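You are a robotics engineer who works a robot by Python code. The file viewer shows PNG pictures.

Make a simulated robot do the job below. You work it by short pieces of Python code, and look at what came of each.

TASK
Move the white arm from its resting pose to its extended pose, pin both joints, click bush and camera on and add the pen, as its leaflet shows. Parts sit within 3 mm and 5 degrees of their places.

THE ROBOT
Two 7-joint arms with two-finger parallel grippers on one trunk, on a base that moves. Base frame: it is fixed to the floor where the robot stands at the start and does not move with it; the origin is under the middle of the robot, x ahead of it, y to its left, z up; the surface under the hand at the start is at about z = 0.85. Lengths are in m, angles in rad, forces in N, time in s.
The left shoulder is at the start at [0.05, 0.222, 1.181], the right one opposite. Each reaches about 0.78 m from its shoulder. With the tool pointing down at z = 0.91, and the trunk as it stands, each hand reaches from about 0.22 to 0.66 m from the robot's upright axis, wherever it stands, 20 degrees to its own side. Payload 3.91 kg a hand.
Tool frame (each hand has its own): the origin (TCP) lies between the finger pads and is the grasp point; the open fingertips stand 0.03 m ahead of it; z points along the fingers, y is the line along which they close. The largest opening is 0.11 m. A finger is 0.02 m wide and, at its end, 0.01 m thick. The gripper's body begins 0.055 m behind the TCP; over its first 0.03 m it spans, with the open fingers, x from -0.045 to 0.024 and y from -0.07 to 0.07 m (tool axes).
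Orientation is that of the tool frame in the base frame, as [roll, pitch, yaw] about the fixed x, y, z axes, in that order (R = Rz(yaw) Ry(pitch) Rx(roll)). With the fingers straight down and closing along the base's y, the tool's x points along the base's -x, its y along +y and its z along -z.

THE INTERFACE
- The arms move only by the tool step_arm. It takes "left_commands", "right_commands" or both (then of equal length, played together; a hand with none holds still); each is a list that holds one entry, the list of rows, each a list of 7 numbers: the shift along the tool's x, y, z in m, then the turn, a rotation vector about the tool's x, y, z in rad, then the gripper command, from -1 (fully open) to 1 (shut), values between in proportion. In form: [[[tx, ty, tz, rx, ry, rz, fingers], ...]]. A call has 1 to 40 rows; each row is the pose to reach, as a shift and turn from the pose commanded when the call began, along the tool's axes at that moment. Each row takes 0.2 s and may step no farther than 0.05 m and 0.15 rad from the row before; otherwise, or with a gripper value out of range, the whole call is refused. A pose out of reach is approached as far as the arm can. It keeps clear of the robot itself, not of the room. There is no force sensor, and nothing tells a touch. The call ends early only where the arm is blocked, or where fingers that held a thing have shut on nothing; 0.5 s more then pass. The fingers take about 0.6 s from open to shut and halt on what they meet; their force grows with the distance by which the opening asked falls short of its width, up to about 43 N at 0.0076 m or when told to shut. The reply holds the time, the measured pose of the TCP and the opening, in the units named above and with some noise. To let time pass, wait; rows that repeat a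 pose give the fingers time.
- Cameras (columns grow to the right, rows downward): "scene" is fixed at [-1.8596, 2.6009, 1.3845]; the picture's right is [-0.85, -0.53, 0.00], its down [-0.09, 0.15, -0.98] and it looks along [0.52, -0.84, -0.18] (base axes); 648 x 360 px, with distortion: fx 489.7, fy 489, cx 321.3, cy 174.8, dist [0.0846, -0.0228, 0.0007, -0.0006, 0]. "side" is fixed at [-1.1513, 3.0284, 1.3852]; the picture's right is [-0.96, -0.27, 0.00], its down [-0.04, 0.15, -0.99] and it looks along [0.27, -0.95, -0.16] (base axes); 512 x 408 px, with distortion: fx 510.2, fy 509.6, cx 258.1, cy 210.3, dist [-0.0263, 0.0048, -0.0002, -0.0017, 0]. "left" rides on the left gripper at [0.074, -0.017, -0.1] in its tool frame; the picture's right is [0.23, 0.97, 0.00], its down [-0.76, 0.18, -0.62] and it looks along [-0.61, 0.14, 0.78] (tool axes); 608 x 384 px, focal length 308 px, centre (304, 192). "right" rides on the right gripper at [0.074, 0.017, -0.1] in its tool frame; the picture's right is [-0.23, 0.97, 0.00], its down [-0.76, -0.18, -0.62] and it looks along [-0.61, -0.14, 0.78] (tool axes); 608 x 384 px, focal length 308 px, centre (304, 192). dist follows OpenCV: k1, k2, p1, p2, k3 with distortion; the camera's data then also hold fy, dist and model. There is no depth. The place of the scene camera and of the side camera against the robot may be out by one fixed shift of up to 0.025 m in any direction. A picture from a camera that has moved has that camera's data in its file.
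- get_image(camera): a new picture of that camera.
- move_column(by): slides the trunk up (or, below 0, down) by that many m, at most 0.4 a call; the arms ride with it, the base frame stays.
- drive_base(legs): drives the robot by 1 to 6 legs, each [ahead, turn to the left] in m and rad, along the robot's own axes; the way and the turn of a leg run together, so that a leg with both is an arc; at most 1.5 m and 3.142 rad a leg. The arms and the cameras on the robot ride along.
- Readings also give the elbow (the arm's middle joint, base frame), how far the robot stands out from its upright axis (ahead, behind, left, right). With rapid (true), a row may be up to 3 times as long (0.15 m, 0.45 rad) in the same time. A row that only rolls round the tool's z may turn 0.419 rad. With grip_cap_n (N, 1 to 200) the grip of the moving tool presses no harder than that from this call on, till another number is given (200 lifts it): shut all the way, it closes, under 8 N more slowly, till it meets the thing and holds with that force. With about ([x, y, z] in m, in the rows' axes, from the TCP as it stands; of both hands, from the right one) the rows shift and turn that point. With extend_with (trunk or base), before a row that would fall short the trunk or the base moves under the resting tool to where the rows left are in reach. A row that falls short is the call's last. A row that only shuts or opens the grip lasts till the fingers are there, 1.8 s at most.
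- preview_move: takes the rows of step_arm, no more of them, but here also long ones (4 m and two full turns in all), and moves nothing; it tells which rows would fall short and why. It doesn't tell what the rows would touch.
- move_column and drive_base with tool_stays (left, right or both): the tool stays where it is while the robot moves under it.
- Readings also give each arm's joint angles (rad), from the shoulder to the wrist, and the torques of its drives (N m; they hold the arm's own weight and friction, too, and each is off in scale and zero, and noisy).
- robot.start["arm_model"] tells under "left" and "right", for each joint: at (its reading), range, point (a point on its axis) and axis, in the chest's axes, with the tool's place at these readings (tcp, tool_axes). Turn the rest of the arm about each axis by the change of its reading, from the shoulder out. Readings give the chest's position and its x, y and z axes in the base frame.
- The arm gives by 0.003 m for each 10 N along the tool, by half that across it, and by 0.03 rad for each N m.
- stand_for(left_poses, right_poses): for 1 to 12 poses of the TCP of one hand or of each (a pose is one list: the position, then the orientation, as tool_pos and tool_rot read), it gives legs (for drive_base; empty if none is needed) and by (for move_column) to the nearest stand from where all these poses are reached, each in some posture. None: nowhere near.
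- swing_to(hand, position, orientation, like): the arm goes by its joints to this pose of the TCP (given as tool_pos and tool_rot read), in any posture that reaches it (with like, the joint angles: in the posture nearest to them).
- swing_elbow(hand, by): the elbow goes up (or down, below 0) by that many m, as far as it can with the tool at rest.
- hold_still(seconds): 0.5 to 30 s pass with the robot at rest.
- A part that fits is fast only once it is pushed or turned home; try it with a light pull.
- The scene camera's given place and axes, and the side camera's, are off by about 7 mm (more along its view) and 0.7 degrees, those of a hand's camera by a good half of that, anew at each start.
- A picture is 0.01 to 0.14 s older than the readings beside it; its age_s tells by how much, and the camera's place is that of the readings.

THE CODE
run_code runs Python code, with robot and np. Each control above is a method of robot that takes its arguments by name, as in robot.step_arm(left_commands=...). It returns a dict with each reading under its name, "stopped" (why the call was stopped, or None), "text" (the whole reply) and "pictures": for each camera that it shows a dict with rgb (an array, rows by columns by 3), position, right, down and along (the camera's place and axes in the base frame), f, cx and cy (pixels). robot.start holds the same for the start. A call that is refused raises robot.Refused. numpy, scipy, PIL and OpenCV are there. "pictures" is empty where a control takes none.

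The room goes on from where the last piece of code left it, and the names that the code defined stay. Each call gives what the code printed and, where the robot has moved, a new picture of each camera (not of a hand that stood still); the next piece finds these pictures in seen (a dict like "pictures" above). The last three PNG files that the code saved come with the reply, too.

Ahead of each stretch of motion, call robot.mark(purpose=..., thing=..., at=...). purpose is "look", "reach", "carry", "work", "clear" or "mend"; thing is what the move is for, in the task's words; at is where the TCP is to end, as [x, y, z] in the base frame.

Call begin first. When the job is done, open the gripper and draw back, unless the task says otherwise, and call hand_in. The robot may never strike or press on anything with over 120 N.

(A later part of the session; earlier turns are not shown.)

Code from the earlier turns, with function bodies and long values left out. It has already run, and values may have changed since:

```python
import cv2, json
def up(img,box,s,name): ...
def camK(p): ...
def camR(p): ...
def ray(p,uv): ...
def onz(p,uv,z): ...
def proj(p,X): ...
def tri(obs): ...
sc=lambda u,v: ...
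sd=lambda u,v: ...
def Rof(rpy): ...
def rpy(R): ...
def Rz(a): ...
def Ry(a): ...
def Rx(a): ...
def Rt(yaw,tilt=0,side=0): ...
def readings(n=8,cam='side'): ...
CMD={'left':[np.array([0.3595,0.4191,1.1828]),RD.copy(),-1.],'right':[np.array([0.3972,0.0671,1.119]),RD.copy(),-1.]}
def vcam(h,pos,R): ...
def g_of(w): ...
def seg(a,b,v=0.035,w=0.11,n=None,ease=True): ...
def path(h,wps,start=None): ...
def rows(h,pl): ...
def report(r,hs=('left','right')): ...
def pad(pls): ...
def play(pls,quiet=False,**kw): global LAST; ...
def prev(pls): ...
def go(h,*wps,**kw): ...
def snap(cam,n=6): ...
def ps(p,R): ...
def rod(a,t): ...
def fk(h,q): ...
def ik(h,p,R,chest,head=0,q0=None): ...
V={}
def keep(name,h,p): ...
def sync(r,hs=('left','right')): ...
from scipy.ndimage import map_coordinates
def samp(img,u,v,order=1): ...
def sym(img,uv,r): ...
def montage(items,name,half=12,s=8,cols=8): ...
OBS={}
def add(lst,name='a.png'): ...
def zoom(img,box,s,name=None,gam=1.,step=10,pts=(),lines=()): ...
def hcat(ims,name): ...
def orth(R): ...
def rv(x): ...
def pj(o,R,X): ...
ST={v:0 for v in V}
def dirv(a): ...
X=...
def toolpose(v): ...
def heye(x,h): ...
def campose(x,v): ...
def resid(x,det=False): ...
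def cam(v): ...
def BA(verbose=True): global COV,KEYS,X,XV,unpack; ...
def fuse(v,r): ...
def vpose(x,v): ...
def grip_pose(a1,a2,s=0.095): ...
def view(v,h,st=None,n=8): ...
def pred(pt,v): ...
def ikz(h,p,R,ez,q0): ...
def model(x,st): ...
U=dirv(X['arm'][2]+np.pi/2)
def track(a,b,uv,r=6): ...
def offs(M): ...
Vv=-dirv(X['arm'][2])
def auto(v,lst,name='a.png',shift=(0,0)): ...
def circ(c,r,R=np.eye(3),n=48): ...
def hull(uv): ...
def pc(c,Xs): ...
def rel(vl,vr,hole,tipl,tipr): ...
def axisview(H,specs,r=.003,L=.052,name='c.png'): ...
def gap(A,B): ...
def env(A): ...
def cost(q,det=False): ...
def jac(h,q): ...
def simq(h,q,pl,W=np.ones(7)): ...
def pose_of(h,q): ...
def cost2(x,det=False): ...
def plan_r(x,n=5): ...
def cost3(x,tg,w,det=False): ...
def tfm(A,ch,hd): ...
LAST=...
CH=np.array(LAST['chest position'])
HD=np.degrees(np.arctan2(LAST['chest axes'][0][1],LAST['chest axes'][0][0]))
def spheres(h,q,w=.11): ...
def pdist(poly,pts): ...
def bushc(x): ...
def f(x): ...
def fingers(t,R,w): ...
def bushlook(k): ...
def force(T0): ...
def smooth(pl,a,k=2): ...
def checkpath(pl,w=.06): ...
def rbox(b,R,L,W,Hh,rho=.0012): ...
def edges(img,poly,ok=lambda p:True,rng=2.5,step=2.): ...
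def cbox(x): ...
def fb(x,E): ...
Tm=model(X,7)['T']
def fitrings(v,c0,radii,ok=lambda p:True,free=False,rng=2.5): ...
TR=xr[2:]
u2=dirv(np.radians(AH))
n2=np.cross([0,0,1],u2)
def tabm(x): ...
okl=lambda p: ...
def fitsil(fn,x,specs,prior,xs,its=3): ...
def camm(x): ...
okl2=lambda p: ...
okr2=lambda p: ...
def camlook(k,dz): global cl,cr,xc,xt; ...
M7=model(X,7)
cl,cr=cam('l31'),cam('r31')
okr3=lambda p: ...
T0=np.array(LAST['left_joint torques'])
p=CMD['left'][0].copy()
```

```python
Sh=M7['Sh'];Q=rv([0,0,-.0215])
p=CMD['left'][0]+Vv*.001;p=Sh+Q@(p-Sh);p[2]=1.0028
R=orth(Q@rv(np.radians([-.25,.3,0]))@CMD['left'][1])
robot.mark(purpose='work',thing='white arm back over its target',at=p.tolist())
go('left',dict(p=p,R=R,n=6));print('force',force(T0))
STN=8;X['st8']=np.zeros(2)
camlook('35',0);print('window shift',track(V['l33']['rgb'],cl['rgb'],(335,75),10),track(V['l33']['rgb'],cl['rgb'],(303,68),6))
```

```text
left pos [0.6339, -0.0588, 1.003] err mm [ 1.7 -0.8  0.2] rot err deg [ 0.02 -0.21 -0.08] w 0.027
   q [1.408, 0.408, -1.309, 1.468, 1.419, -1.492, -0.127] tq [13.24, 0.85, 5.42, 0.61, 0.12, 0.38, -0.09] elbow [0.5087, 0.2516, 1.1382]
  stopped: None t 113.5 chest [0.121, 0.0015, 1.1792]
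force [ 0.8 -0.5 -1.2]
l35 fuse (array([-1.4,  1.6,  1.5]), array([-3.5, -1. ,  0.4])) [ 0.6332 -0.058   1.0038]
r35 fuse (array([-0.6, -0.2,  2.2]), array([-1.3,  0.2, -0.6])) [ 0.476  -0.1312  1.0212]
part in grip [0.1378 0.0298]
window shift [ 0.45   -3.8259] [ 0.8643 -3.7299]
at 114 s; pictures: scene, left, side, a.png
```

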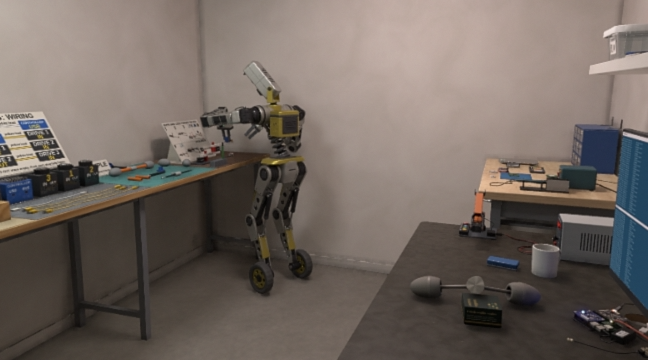

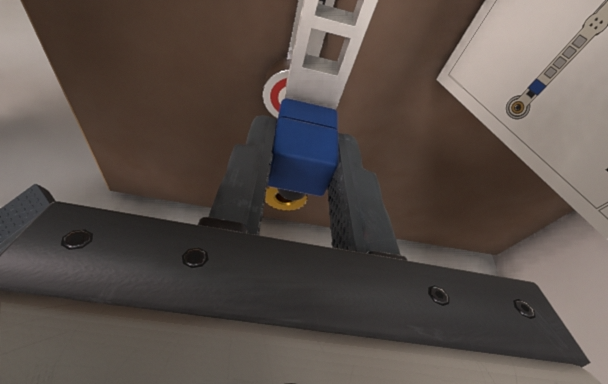

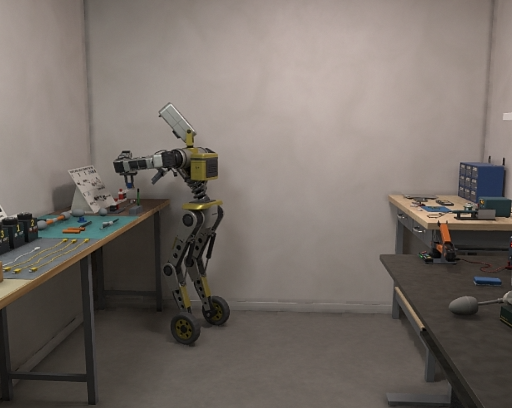

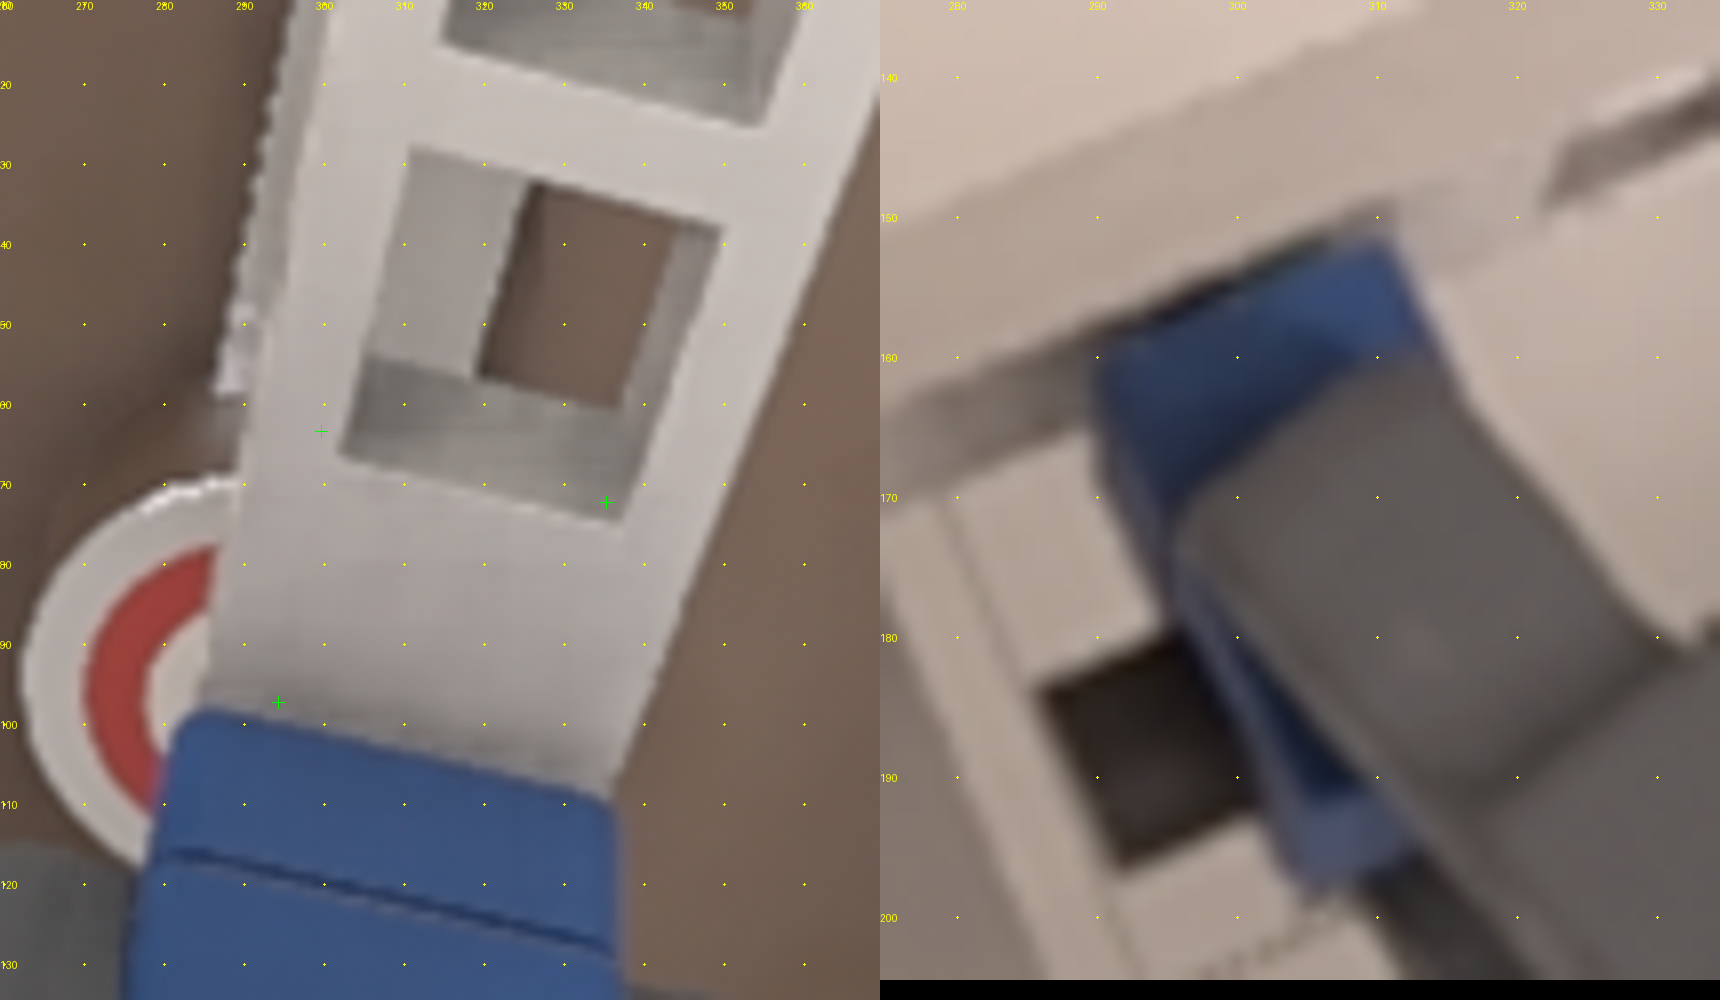

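```python
p=CMD['left'][0].copy()
robot.mark(purpose='work',thing='camera, press home again',at=[*p[:2].tolist(),1.0005])
go('left',dict(p=[*p[:2],1.0128],n=3))
camlook('36',0)
print('arm drift',track(V['r35']['rgb'],cr['rgb'],(252,184),12),'T',track(V['r35']['rgb'],cr['rgb'],(215,103),14))
print('window vs l31',track(V['l31']['rgb'],cl['rgb'],(336,61),8),track(V['l31']['rgb'],cl['rgb'],(305,54),6))
```

```text
left pos [0.6333, -0.057, 1.0131] err mm [1.1 1.  0.3] rot err deg [ 0.02 -0.21  0.03] w 0.027
   q [1.424, 0.407, -1.299, 1.468, 1.431, -1.511, -0.122] tq [14.03, -0.16, 5.77, 0.7, 0.18, 0.2, -0.05] elbow [0.5082, 0.2484, 1.1417]
  stopped: None t 114.4 chest [0.121, 0.0015, 1.1792]
l36 fuse (array([-1.7, -1.2,  1.5]), array([-2.1,  0.9, -1.1])) [ 0.6324 -0.0576  1.0139]
r36 fuse (array([-0.6, -0.1,  2.2]), array([-2. ,  2.9,  0.4])) [ 0.4761 -0.1311  1.0212]
part in grip [0.0436 0.0498]
arm drift [-0.2893 -0.1995] T [-0.0704 -0.1308]
window vs l31 [ 0.1008 -0.3795] [-0.1485 -0.6383]
at 114 s; pictures: scene, left, side, a.png
```

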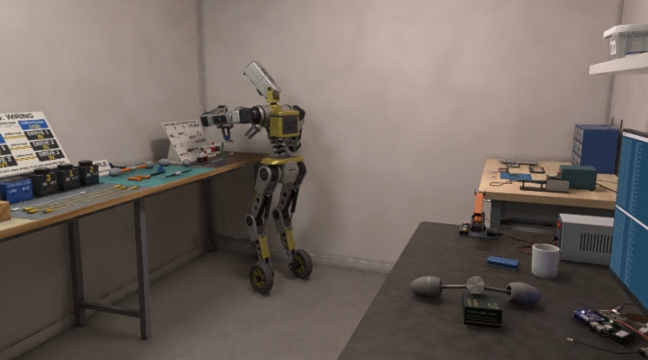

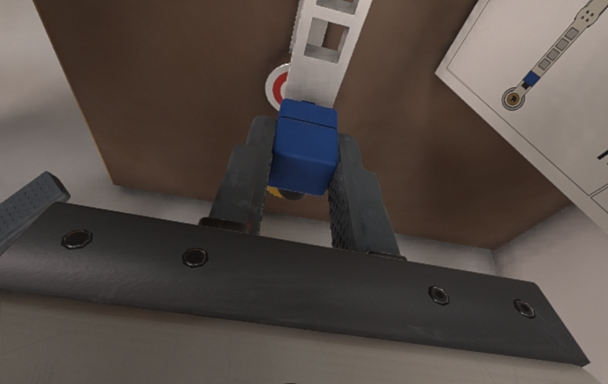

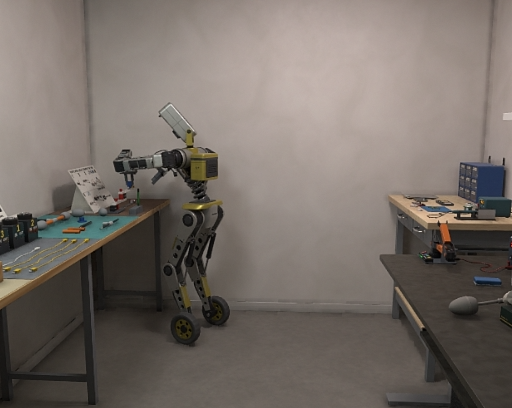

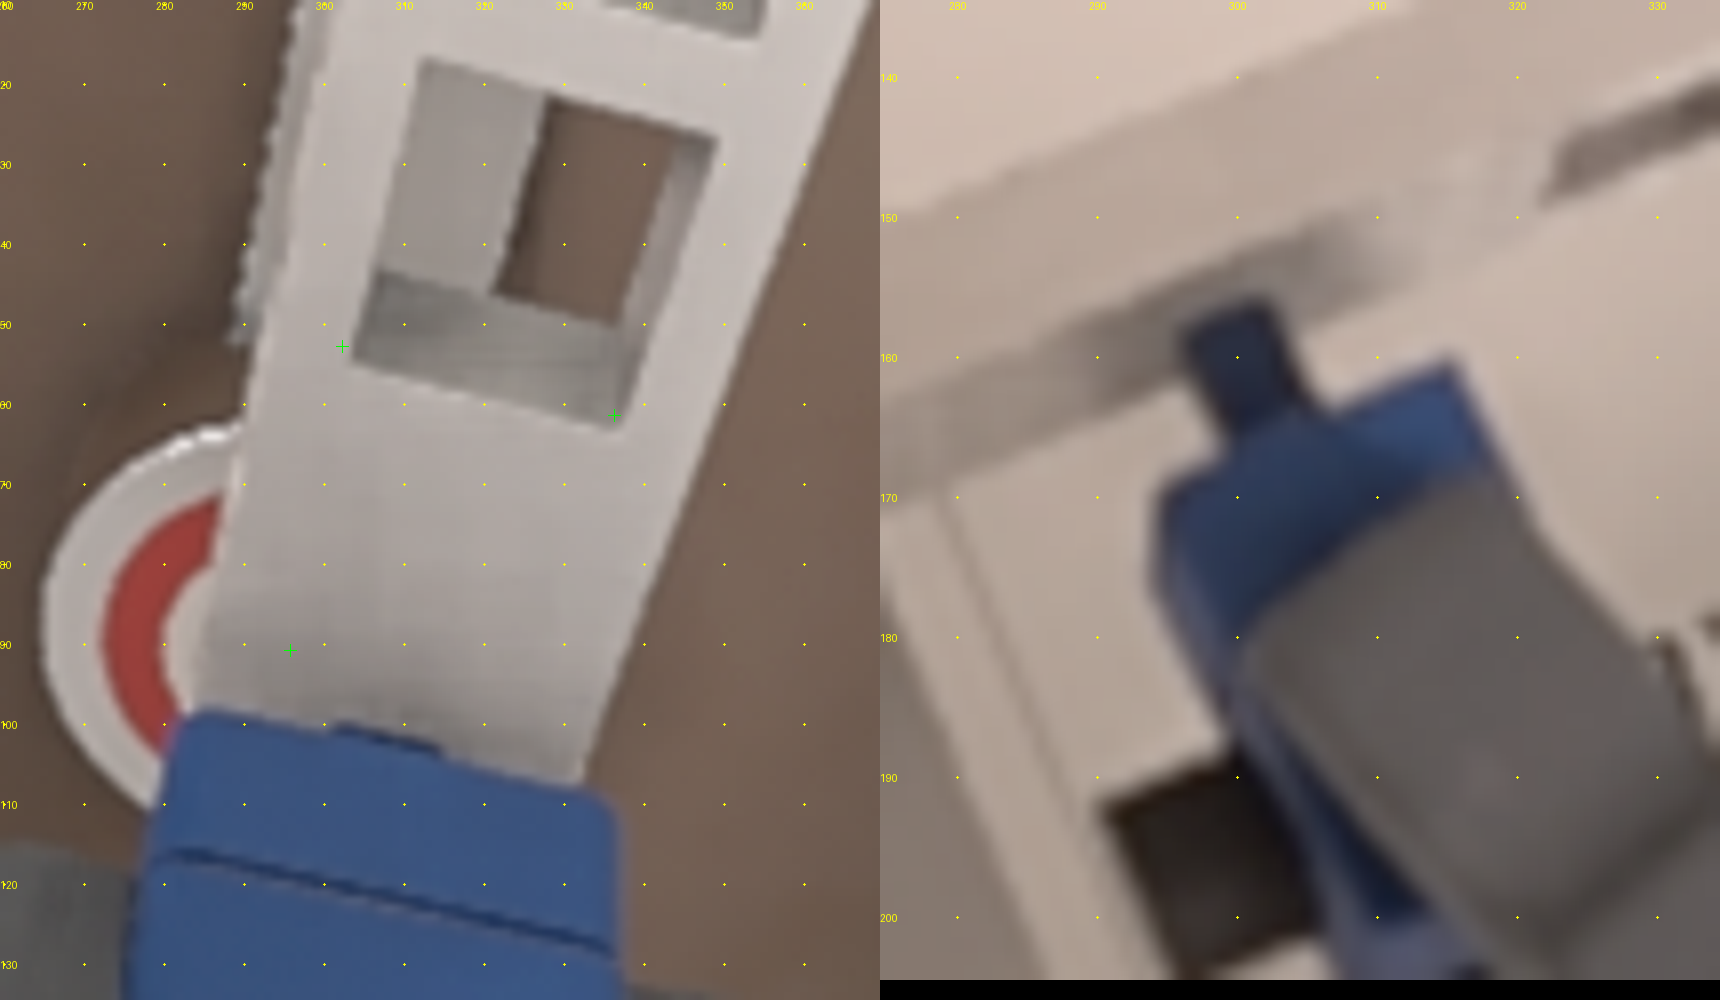

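```python
def gapmm():
    im=snap('left',4)['rgb'];ref=V['l33']['rgb']
    g=lambda a:cv2.cvtColor(a,cv2.COLOR_RGB2GRAY).astype(np.float32)
    def edge(a):
        u=np.arange(307,333);v=np.arange(55,90,.25);pr=np.mean([map_coordinates(g(a),[v+(k-320)*.235,np.full(len(v),k)],order=1) for k in u],0);d=pr[6:]-pr[:-6];j=d.argmax();m=(d>.6*d[j])&(np.abs(np.arange(len(d))-j)<8);return (v[3:-3][m]*d[m]).sum()/d[m].sum()
    return round(float(edge(ref)-edge(im))/1.45,2)
p=CMD['left'][0]+u2*.0002+n2*.0004
go('left',dict(p=[*p[:2],1.012],n=1),dict(p=[*p[:2],1.004],n=4),quiet=True)
T0=np.array(LAST['left_joint torques']);g0=gapmm();print(1.004,g0,LAST['left_tool_pos'],T0)
if g0<5.5:
    for z in(1.001,.999,.996,.992,.988):
        go('left',dict(p=[*p[:2],z],n=2),quiet=True);print(z,gapmm(),LAST['left_tool_pos'],force(T0),LAST['stopped'])
        if LAST['stopped']: break
camlook('37',0)
```

```text
1.004 3.12 [0.6325, -0.0586, 1.0028] [13.69  0.89  5.46  0.66  0.05  0.35 -0.02]
1.001 1.23 [0.6333, -0.0587, 1.0014] [-0.7  0.7 -1.4] None
0.999 -0.01 [0.632, -0.0588, 1.001] [ 0.7 -2.6 -3.3] None
0.996 -0.07 [0.6322, -0.0587, 1.001] [ 0.9 -1.2 -8.3] None
0.992 -0.08 [0.633, -0.0585, 1.0012] [  1.8  -2.6 -16.1] None
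0.988 -0.14 [0.6326, -0.0585, 1.0012] [  1.5  -2.6 -21.9] None
l37 fuse (array([-0.8,  1.8,  1.4]), array([ 0.2, -0.7,  0.1])) [ 0.6322 -0.0576  1.0019]
r37 fuse (array([-2. ,  1.2,  0.5]), array([ 0.1, -0.2, -0.8])) [ 0.4753 -0.1307  1.0213]
part in grip [0.0703 0.058 ]
at 119 s; pictures: scene, left, side, a.png
```

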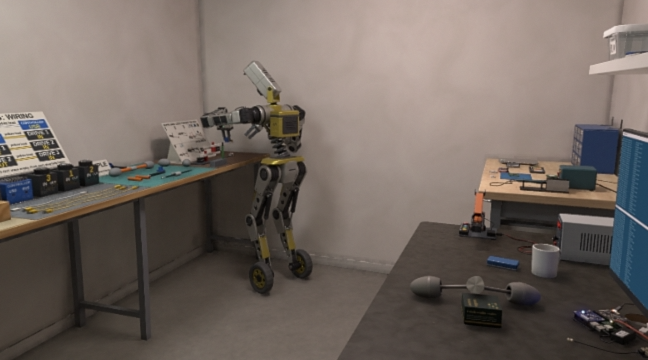

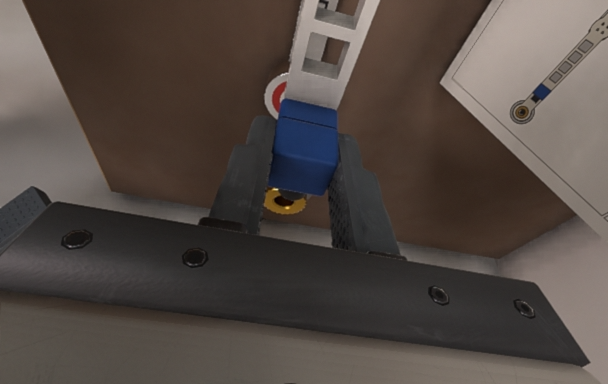

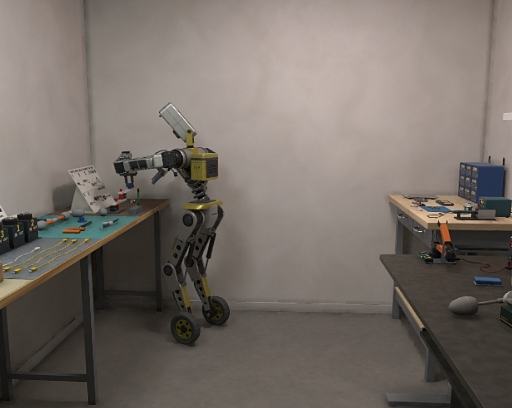

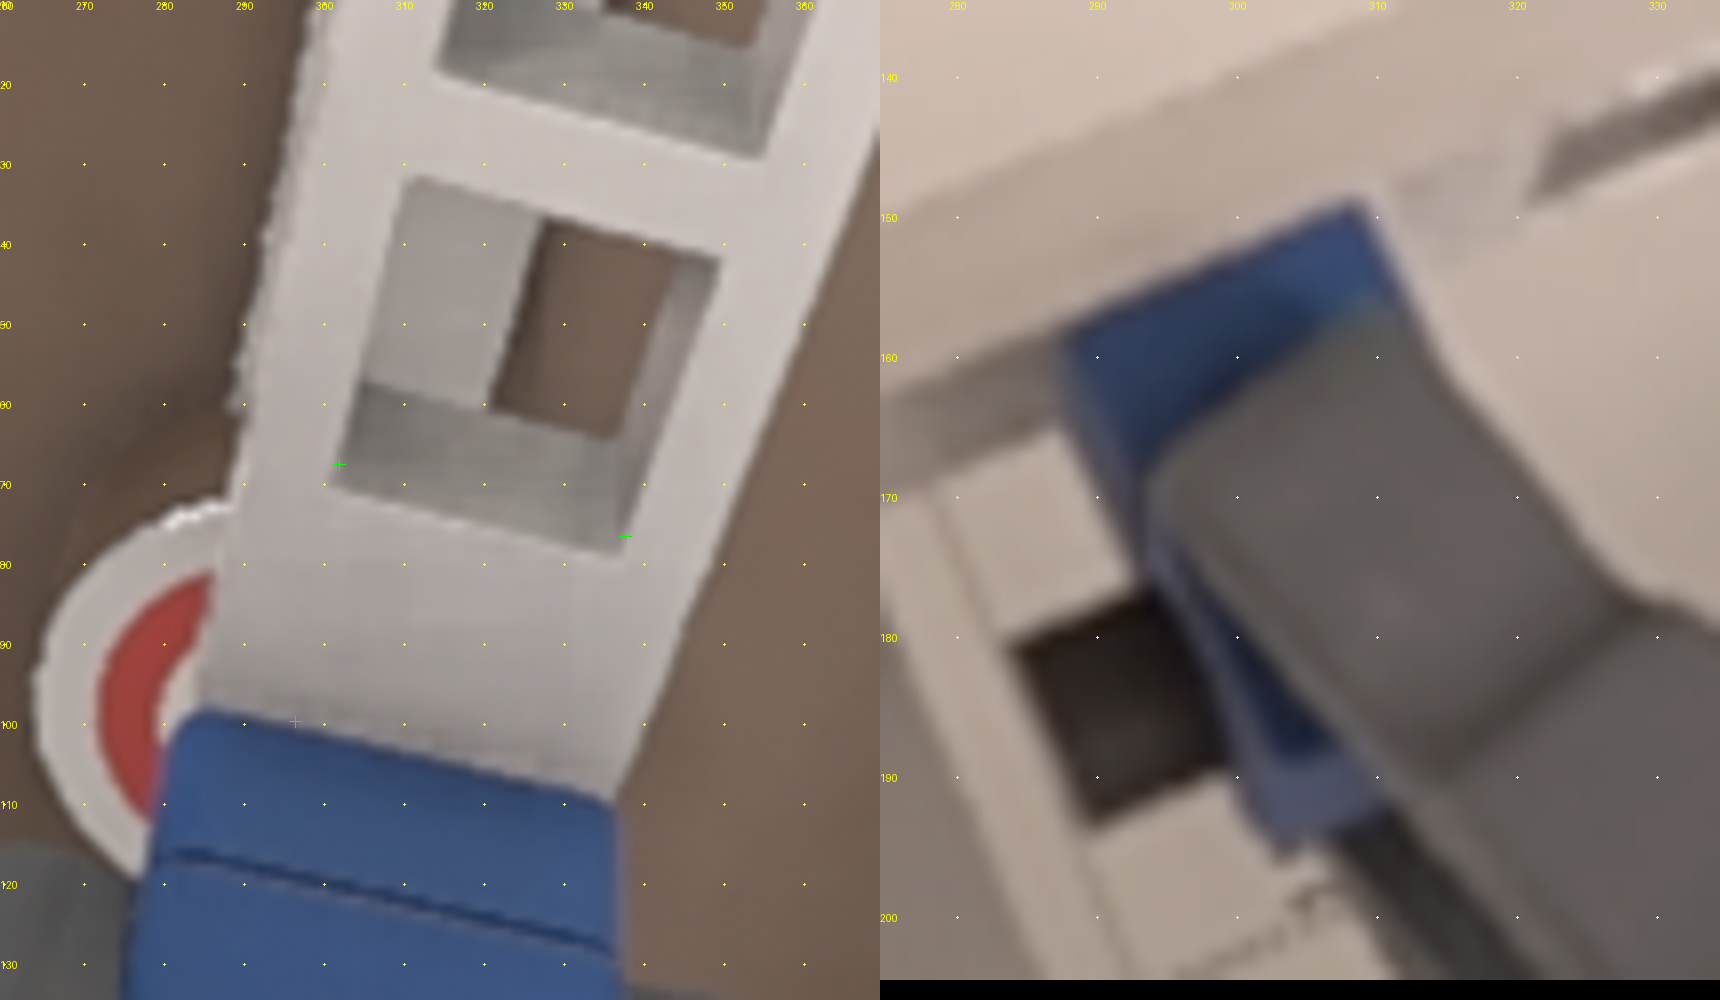

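```python
robot.mark(purpose='work',thing='camera, light pull',at=[*p[:2].tolist(),1.0005])
go('left',dict(p=[*p[:2],.9995],n=4),dict(p=[*p[:2],1.0021],n=3),quiet=True);print(gapmm(),LAST['left_tool_pos'],force(T0))
go('left',dict(p=[*p[:2],1.0002],n=2),quiet=True);print(gapmm(),LAST['left_tool_pos'],force(T0))
camlook('38',0)
def corner(v,uv,ref='l31',uvr=None):
    sh=np.round(np.array(uv)-uvr).astype(int);return uvr+sh+track(V[ref]['rgb'],np.roll(V[v]['rgb'],(-sh[1],-sh[0]),(0,1)),uvr,4)
for k,uv in(('fb1',(300.5,70)),('fb2',(337,79))): OBS[(k,'l38')]=corner('l38',uv,uvr=OBS[(k,'l31')]);print(OBS[(k,'l38')])
OBS[('T','l38')]=fitrings('l38',Tm,TR[1:],ok=lambda p:p[0]<283.5-(p[1]-80)*.2)[1];print(OBS[('T','l38')])
auto('r38',[('T',10)],'b.png');OBS[('E','r38')]=OBS[('E','r20')]+track(V['r20']['rgb'],V['r38']['rgb'],(404,108),8)
ST['l38']=ST['r38']=8
BA(('st8','vl38'));M8=model(X,8);offs(M8)
```

```text
-0.01 [0.6327, -0.0586, 1.0012] [ 0.  -0.6  3.1]
-0.01 [0.6329, -0.0585, 1.0012] [ 0.9 -2.9  0.2]
l38 fuse (array([-0.8,  1.8,  1.5]), array([-0.2, -2.2, -1.3])) [ 0.6325 -0.0576  1.002 ]
r38 fuse (array([-1. ,  1.6, -0.1]), array([-0.2,  0.2, -0.8])) [ 0.4763 -0.132   1.0215]
part in grip [0.061  0.0855]
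[300.6758  70.3014]
[337.3344  78.7   ]
[294.5892 101.0531]
cost 129.4 dof 280
st8 [0.0012 0.0059] +- [0.0041 0.0117]
vl38 [ 0.0006  0.0007 -0.0009  0.0004 -0.0002 -0.0002] +- [0.0004 0.0005 0.0007 0.0013 0.0015 0.0015]
{'lefte': [0.4, 0.2, -0.9, -0.2], 'righte': [-0.7, -0.1, 0.6, -0.1], ('Sh', 'r4'): [0.1, -0.8]}
off mm: H1-B1 0.06 H2-B2 -0.31 E 0.44 TIP 1.57
at 121 s; pictures: scene, side, a.png, b.png
```

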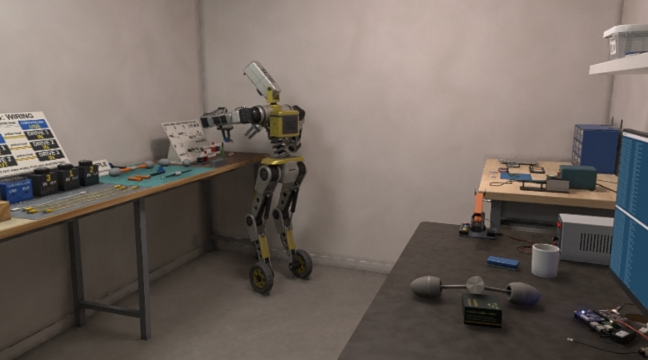

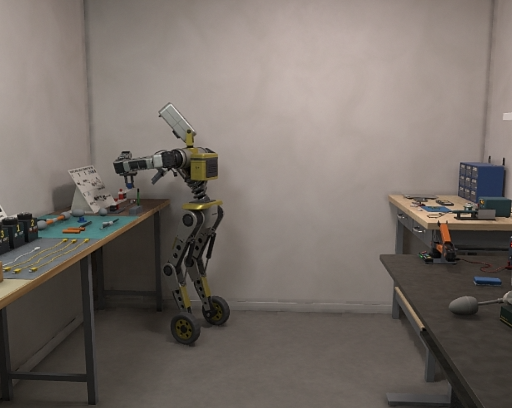

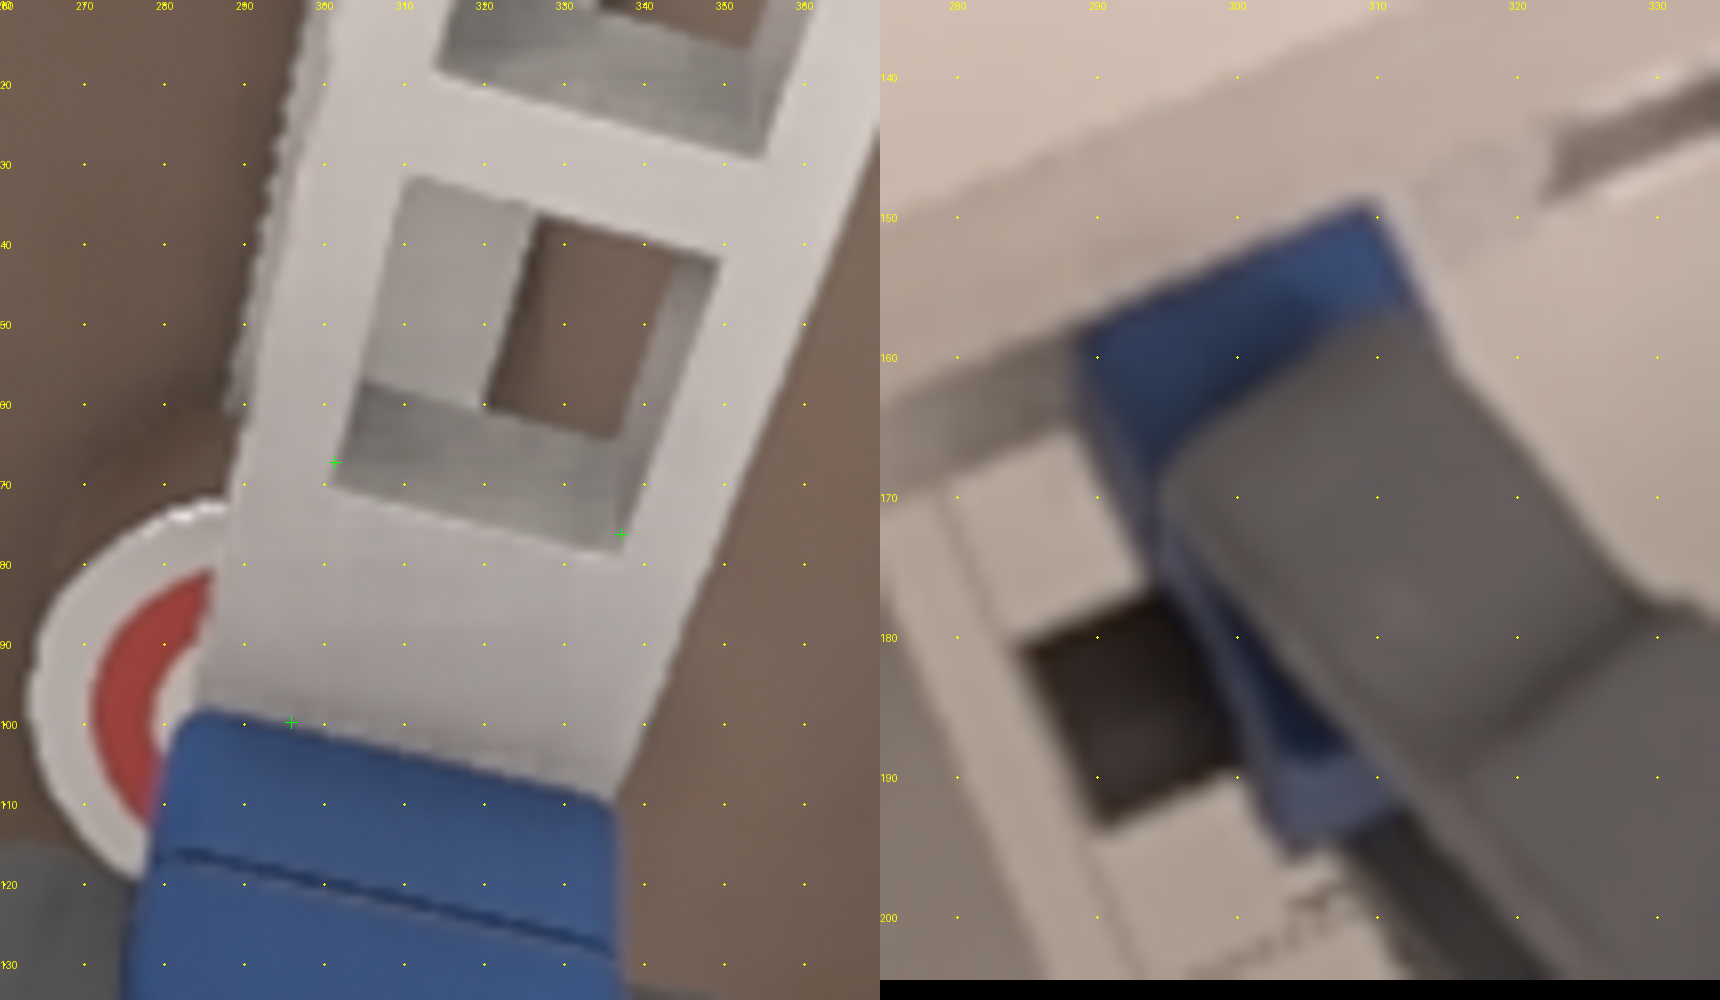

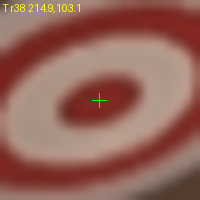

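```python
p=CMD['left'][0]-U*.0012+Vv*.0003
robot.mark(purpose='clear',thing='camera',at=p.tolist())
go('left',dict(p=p,R=orth(rv([0,0,-.005])@CMD['left'][1]),n=2),dict(g=g_of(.021),n=1),dict(g=g_of(.030),n=3),dict(g=g_of(.044),n=2))
STN=9;X['st9']=X['st8'].copy()
camlook('39',0)
def cyl(a,b,r_):
    z=(b-a)/np.linalg.norm(b-a);x=np.cross([0,1,0],z);x/=np.linalg.norm(x);R=np.array([x,np.cross(z,x),z]).T;return np.vstack([circ(a,r_,R),circ(b,r_,R)])
penm=lambda x:cyl(np.r_[x[:2],.887],np.r_[x[2:4],.9966],x[4])
xp,E,rms=fitsil(penm,np.array([.421,.213,.4171,.2124,.006]),[(cam('l13'),lambda p:12<p[1]<95),(cam('r8'),lambda p:40<p[1]<110 ),(cam('r0'),lambda p:458<p[0]<505),(cam('l4'),lambda p:20<p[1]<58)],lambda y:[0.],np.full(5,.001),its=4)
print(xp,rms,'lean deg',np.degrees((xp[2:4]-xp[:2])/.1096))
hcat([zoom(V[v]['rgb'],b,k,gam=.7,lines=[hull(pc(cam(v),penm(xp)))]) for v,b,k in(('l13',(135,0,275,145),5),('r8',(435,15,530,160),5))],'b.png')
```

```text
left pos [0.6342, -0.0575, 1.0] err mm [ 2.8  0.6 -0.2] rot err deg [ 0.2  -0.23  0.16] w 0.0441
   q [1.398, 0.407, -1.302, 1.47, 1.41, -1.497, -0.127] tq [14.04, 0.38, 5.2, 0.95, 0.04, 0.35, 0.01] elbow [0.5105, 0.2499, 1.1376]
  stopped: None t 123.3 chest [0.1204, 0.001, 1.1797]
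l39 fuse (array([-3.4,  0.9,  1.9]), array([-0.7,  1.4, -3.4])) [ 0.6325 -0.057   1.001 ]
r39 fuse (array([-1. ,  1.5, -0.1]), array([-1.5,  1.9, -0.5])) [ 0.4761 -0.132   1.0214]
part in grip [-0.8451  0.2038]
[0.4199 0.2117 0.4168 0.2123 0.0058] 0.5160811515969441 lean deg [-1.6128  0.3316]
at 123 s; pictures: scene, left, side, a.png, b.png
```

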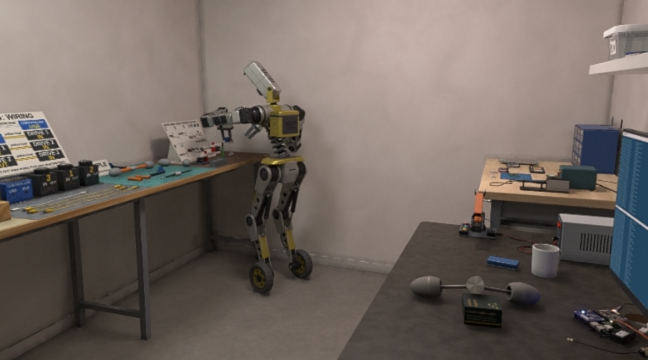

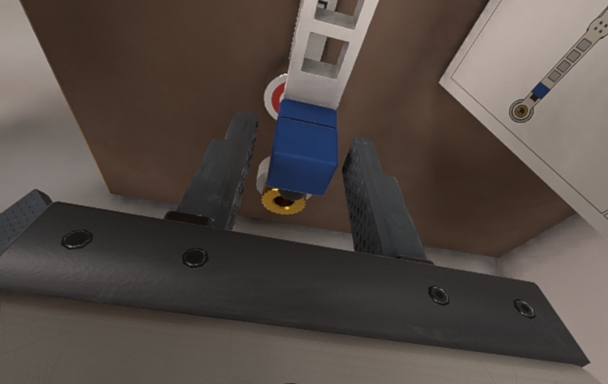

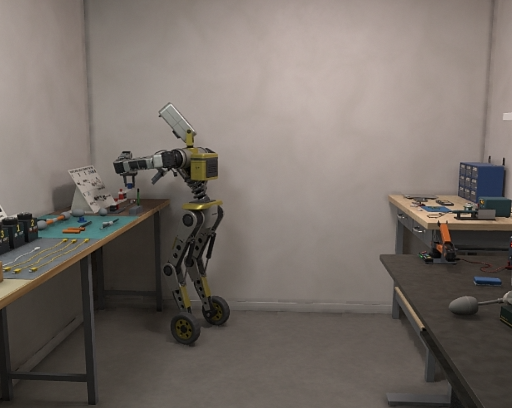

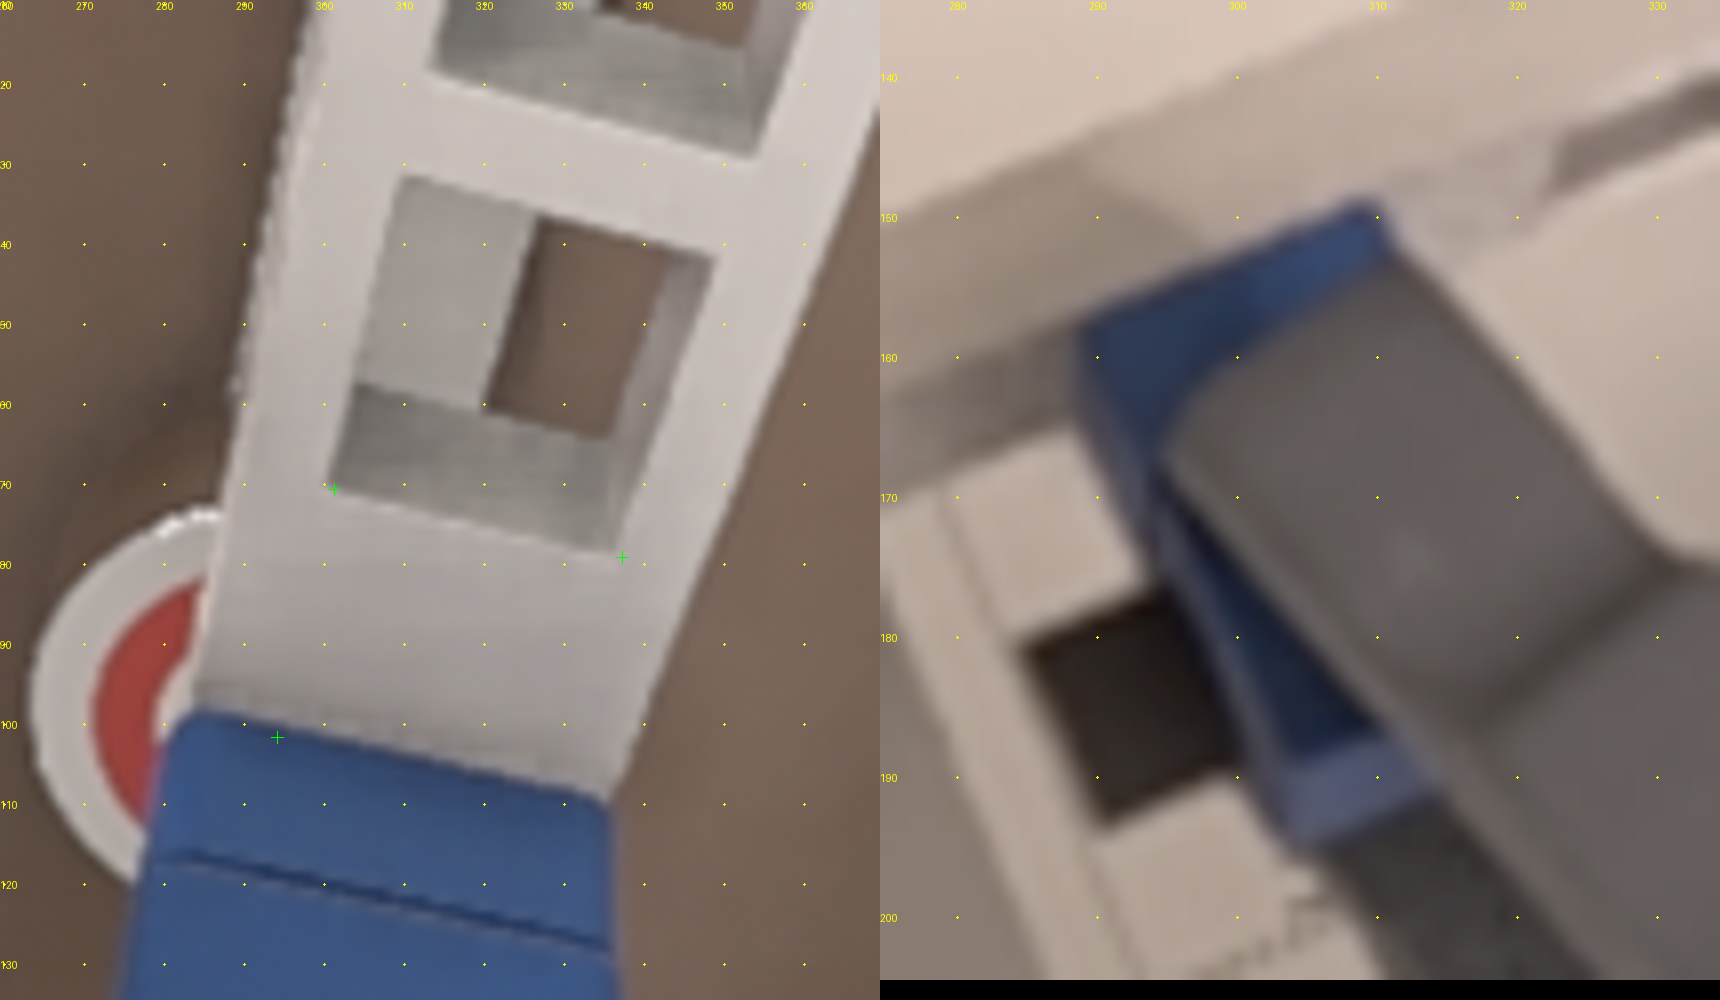

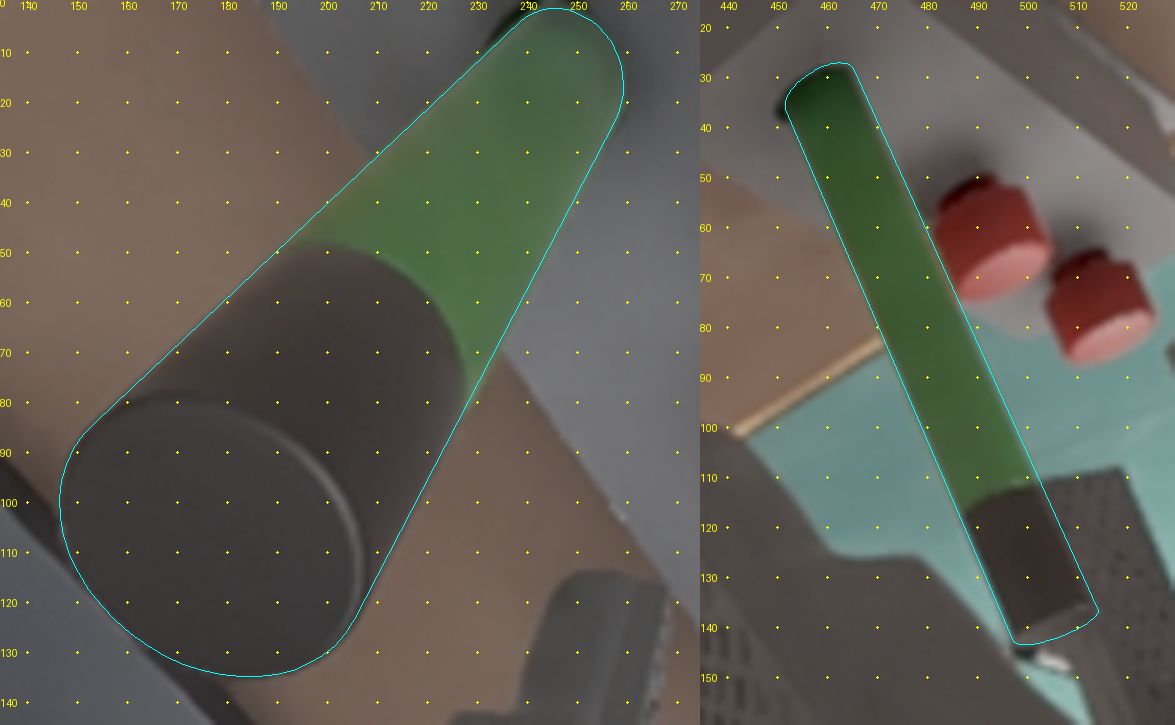

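```python
PA=np.r_[xp[2:4]-xp[:2],.1096];PA/=np.linalg.norm(PA);PT=np.r_[xp[2:4],.9966];RL=rv(np.cross([0,0,1],PA))
ql=np.array(LAST['left_joint angles'])
for yaw,tilt in((-120,15),(-135,15),(-150,15),(-150,13),(-135,18)):
    R=RL@Rt(yaw,tilt);g=PT-PA*.010-R[:,2]*.014
    print(yaw,tilt,[(np.round(q,2),round(e,4)) for q,e in(ik('left',g+[0,0,dz],R,CH,HD,ql) for dz in(0,.05))])
RP=RL@Rt(-140,15);gp=PT-PA*.010-RP[:,2]*.014;p0=CMD['left'][0].copy()
pl=path('left',[dict(p=p0+[0,0,.05],n=4),dict(p=gp+[.03,-.01,.06],R=RP,g=g_of(.04),n=11,ease=False),dict(p=gp+[0,0,.042],n=2,ease=False),dict(p=gp+[0,0,.0],g=g_of(.034),n=5)])
pl=smooth(pl,4,1);checkpath(pl,.044);print(prev({'left':pl}))
```

```text
-120 15 [(array([ 1.38,  1.63, -1.36,  2.48,  1.79, -1.42, -1.06]), np.float64(0.0001)), (array([ 1.49,  1.61, -1.24,  2.46,  1.97, -1.57, -1.01]), np.float64(0.0001))]
-135 15 [(array([ 1.36,  1.57, -1.34,  2.45,  1.81, -1.49, -1.28]), np.float64(0.0001)), (array([ 1.46,  1.55, -1.22,  2.42,  1.98, -1.63, -1.24]), np.float64(0.0001))]
-150 15 [(array([ 1.34,  1.51, -1.31,  2.42,  1.82, -1.56, -1.5 ]), np.float64(0.0001)), (array([ 1.43,  1.48, -1.18,  2.4 ,  1.99, -1.7 , -1.45]), np.float64(0.0001))]
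-150 13 [(array([ 1.34,  1.51, -1.31,  2.45,  1.79, -1.56, -1.47]), np.float64(0.0001)), (array([ 1.44,  1.48, -1.18,  2.42,  1.96, -1.7 , -1.43]), np.float64(0.0001))]
-135 18 [(array([ 1.36,  1.58, -1.35,  2.42,  1.86, -1.48, -1.33]), np.float64(0.0001)), (array([ 1.46,  1.56, -1.23,  2.4 ,  2.02, -1.62, -1.28]), np.float64(0.0001))]
{'wall': 0.268, 'table': 0.113, 'leaf': 0.117, 'kit': 0.003, 'body': 0.181, 'right': 0.089, 'e': -0.0} [ 1.17  1.55 -1.15  2.44  1.82 -1.52 -1.35]
every row is in reach
at 123 s; pictures: scene, side
```

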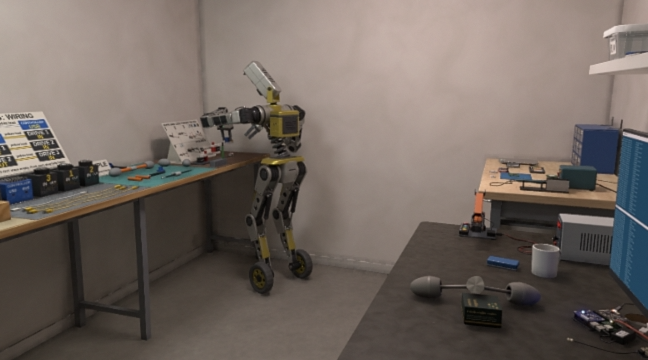

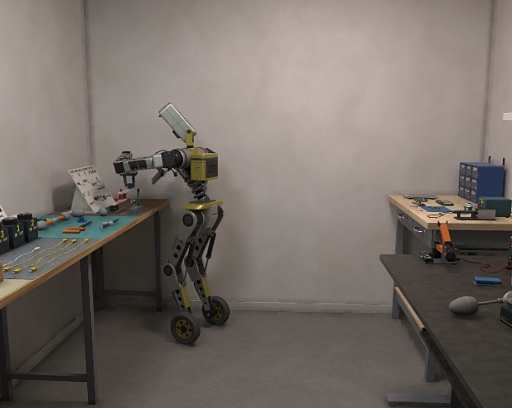

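```python
robot.mark(purpose='reach',thing='pen',at=gp.tolist())
play({'left':pl});view('l40','left');view('r40','right');c=cam('l40')
hcat([zoom(c['rgb'],(250,10,360,215),5,gam=.6,lines=[hull(pc(c,penm(xp)))]),zoom(V['r40']['rgb'],(215,130,335,215),9,gam=.7)],'a.png')
```

```text
left pos [0.4215, 0.2157, 0.999] err mm [ 2.   1.1 -1.2] rot err deg [ 0.13 -0.11  0.09] w 0.0354
   q [1.143, 1.541, -1.117, 2.431, 1.813, -1.524, -1.353] tq [4.24, 3.53, 3.58, -0.22, 0.24, 0.08, 0.04] elbow [0.3061, 0.4921, 1.1741]
  stopped: None t 128.1 chest [0.1205, 0.001, 1.1791]
l40 fuse (array([-1. , -1.6,  0.6]), array([-0.1, -0. , -1.5])) [0.421  0.2149 0.9993]
r40 fuse (array([-0.9,  1.5, -0.1]), array([ 1.1,  0.4, -0.5])) [ 0.4761 -0.132   1.0213]
at 128 s; pictures: scene, left, side, a.png
```

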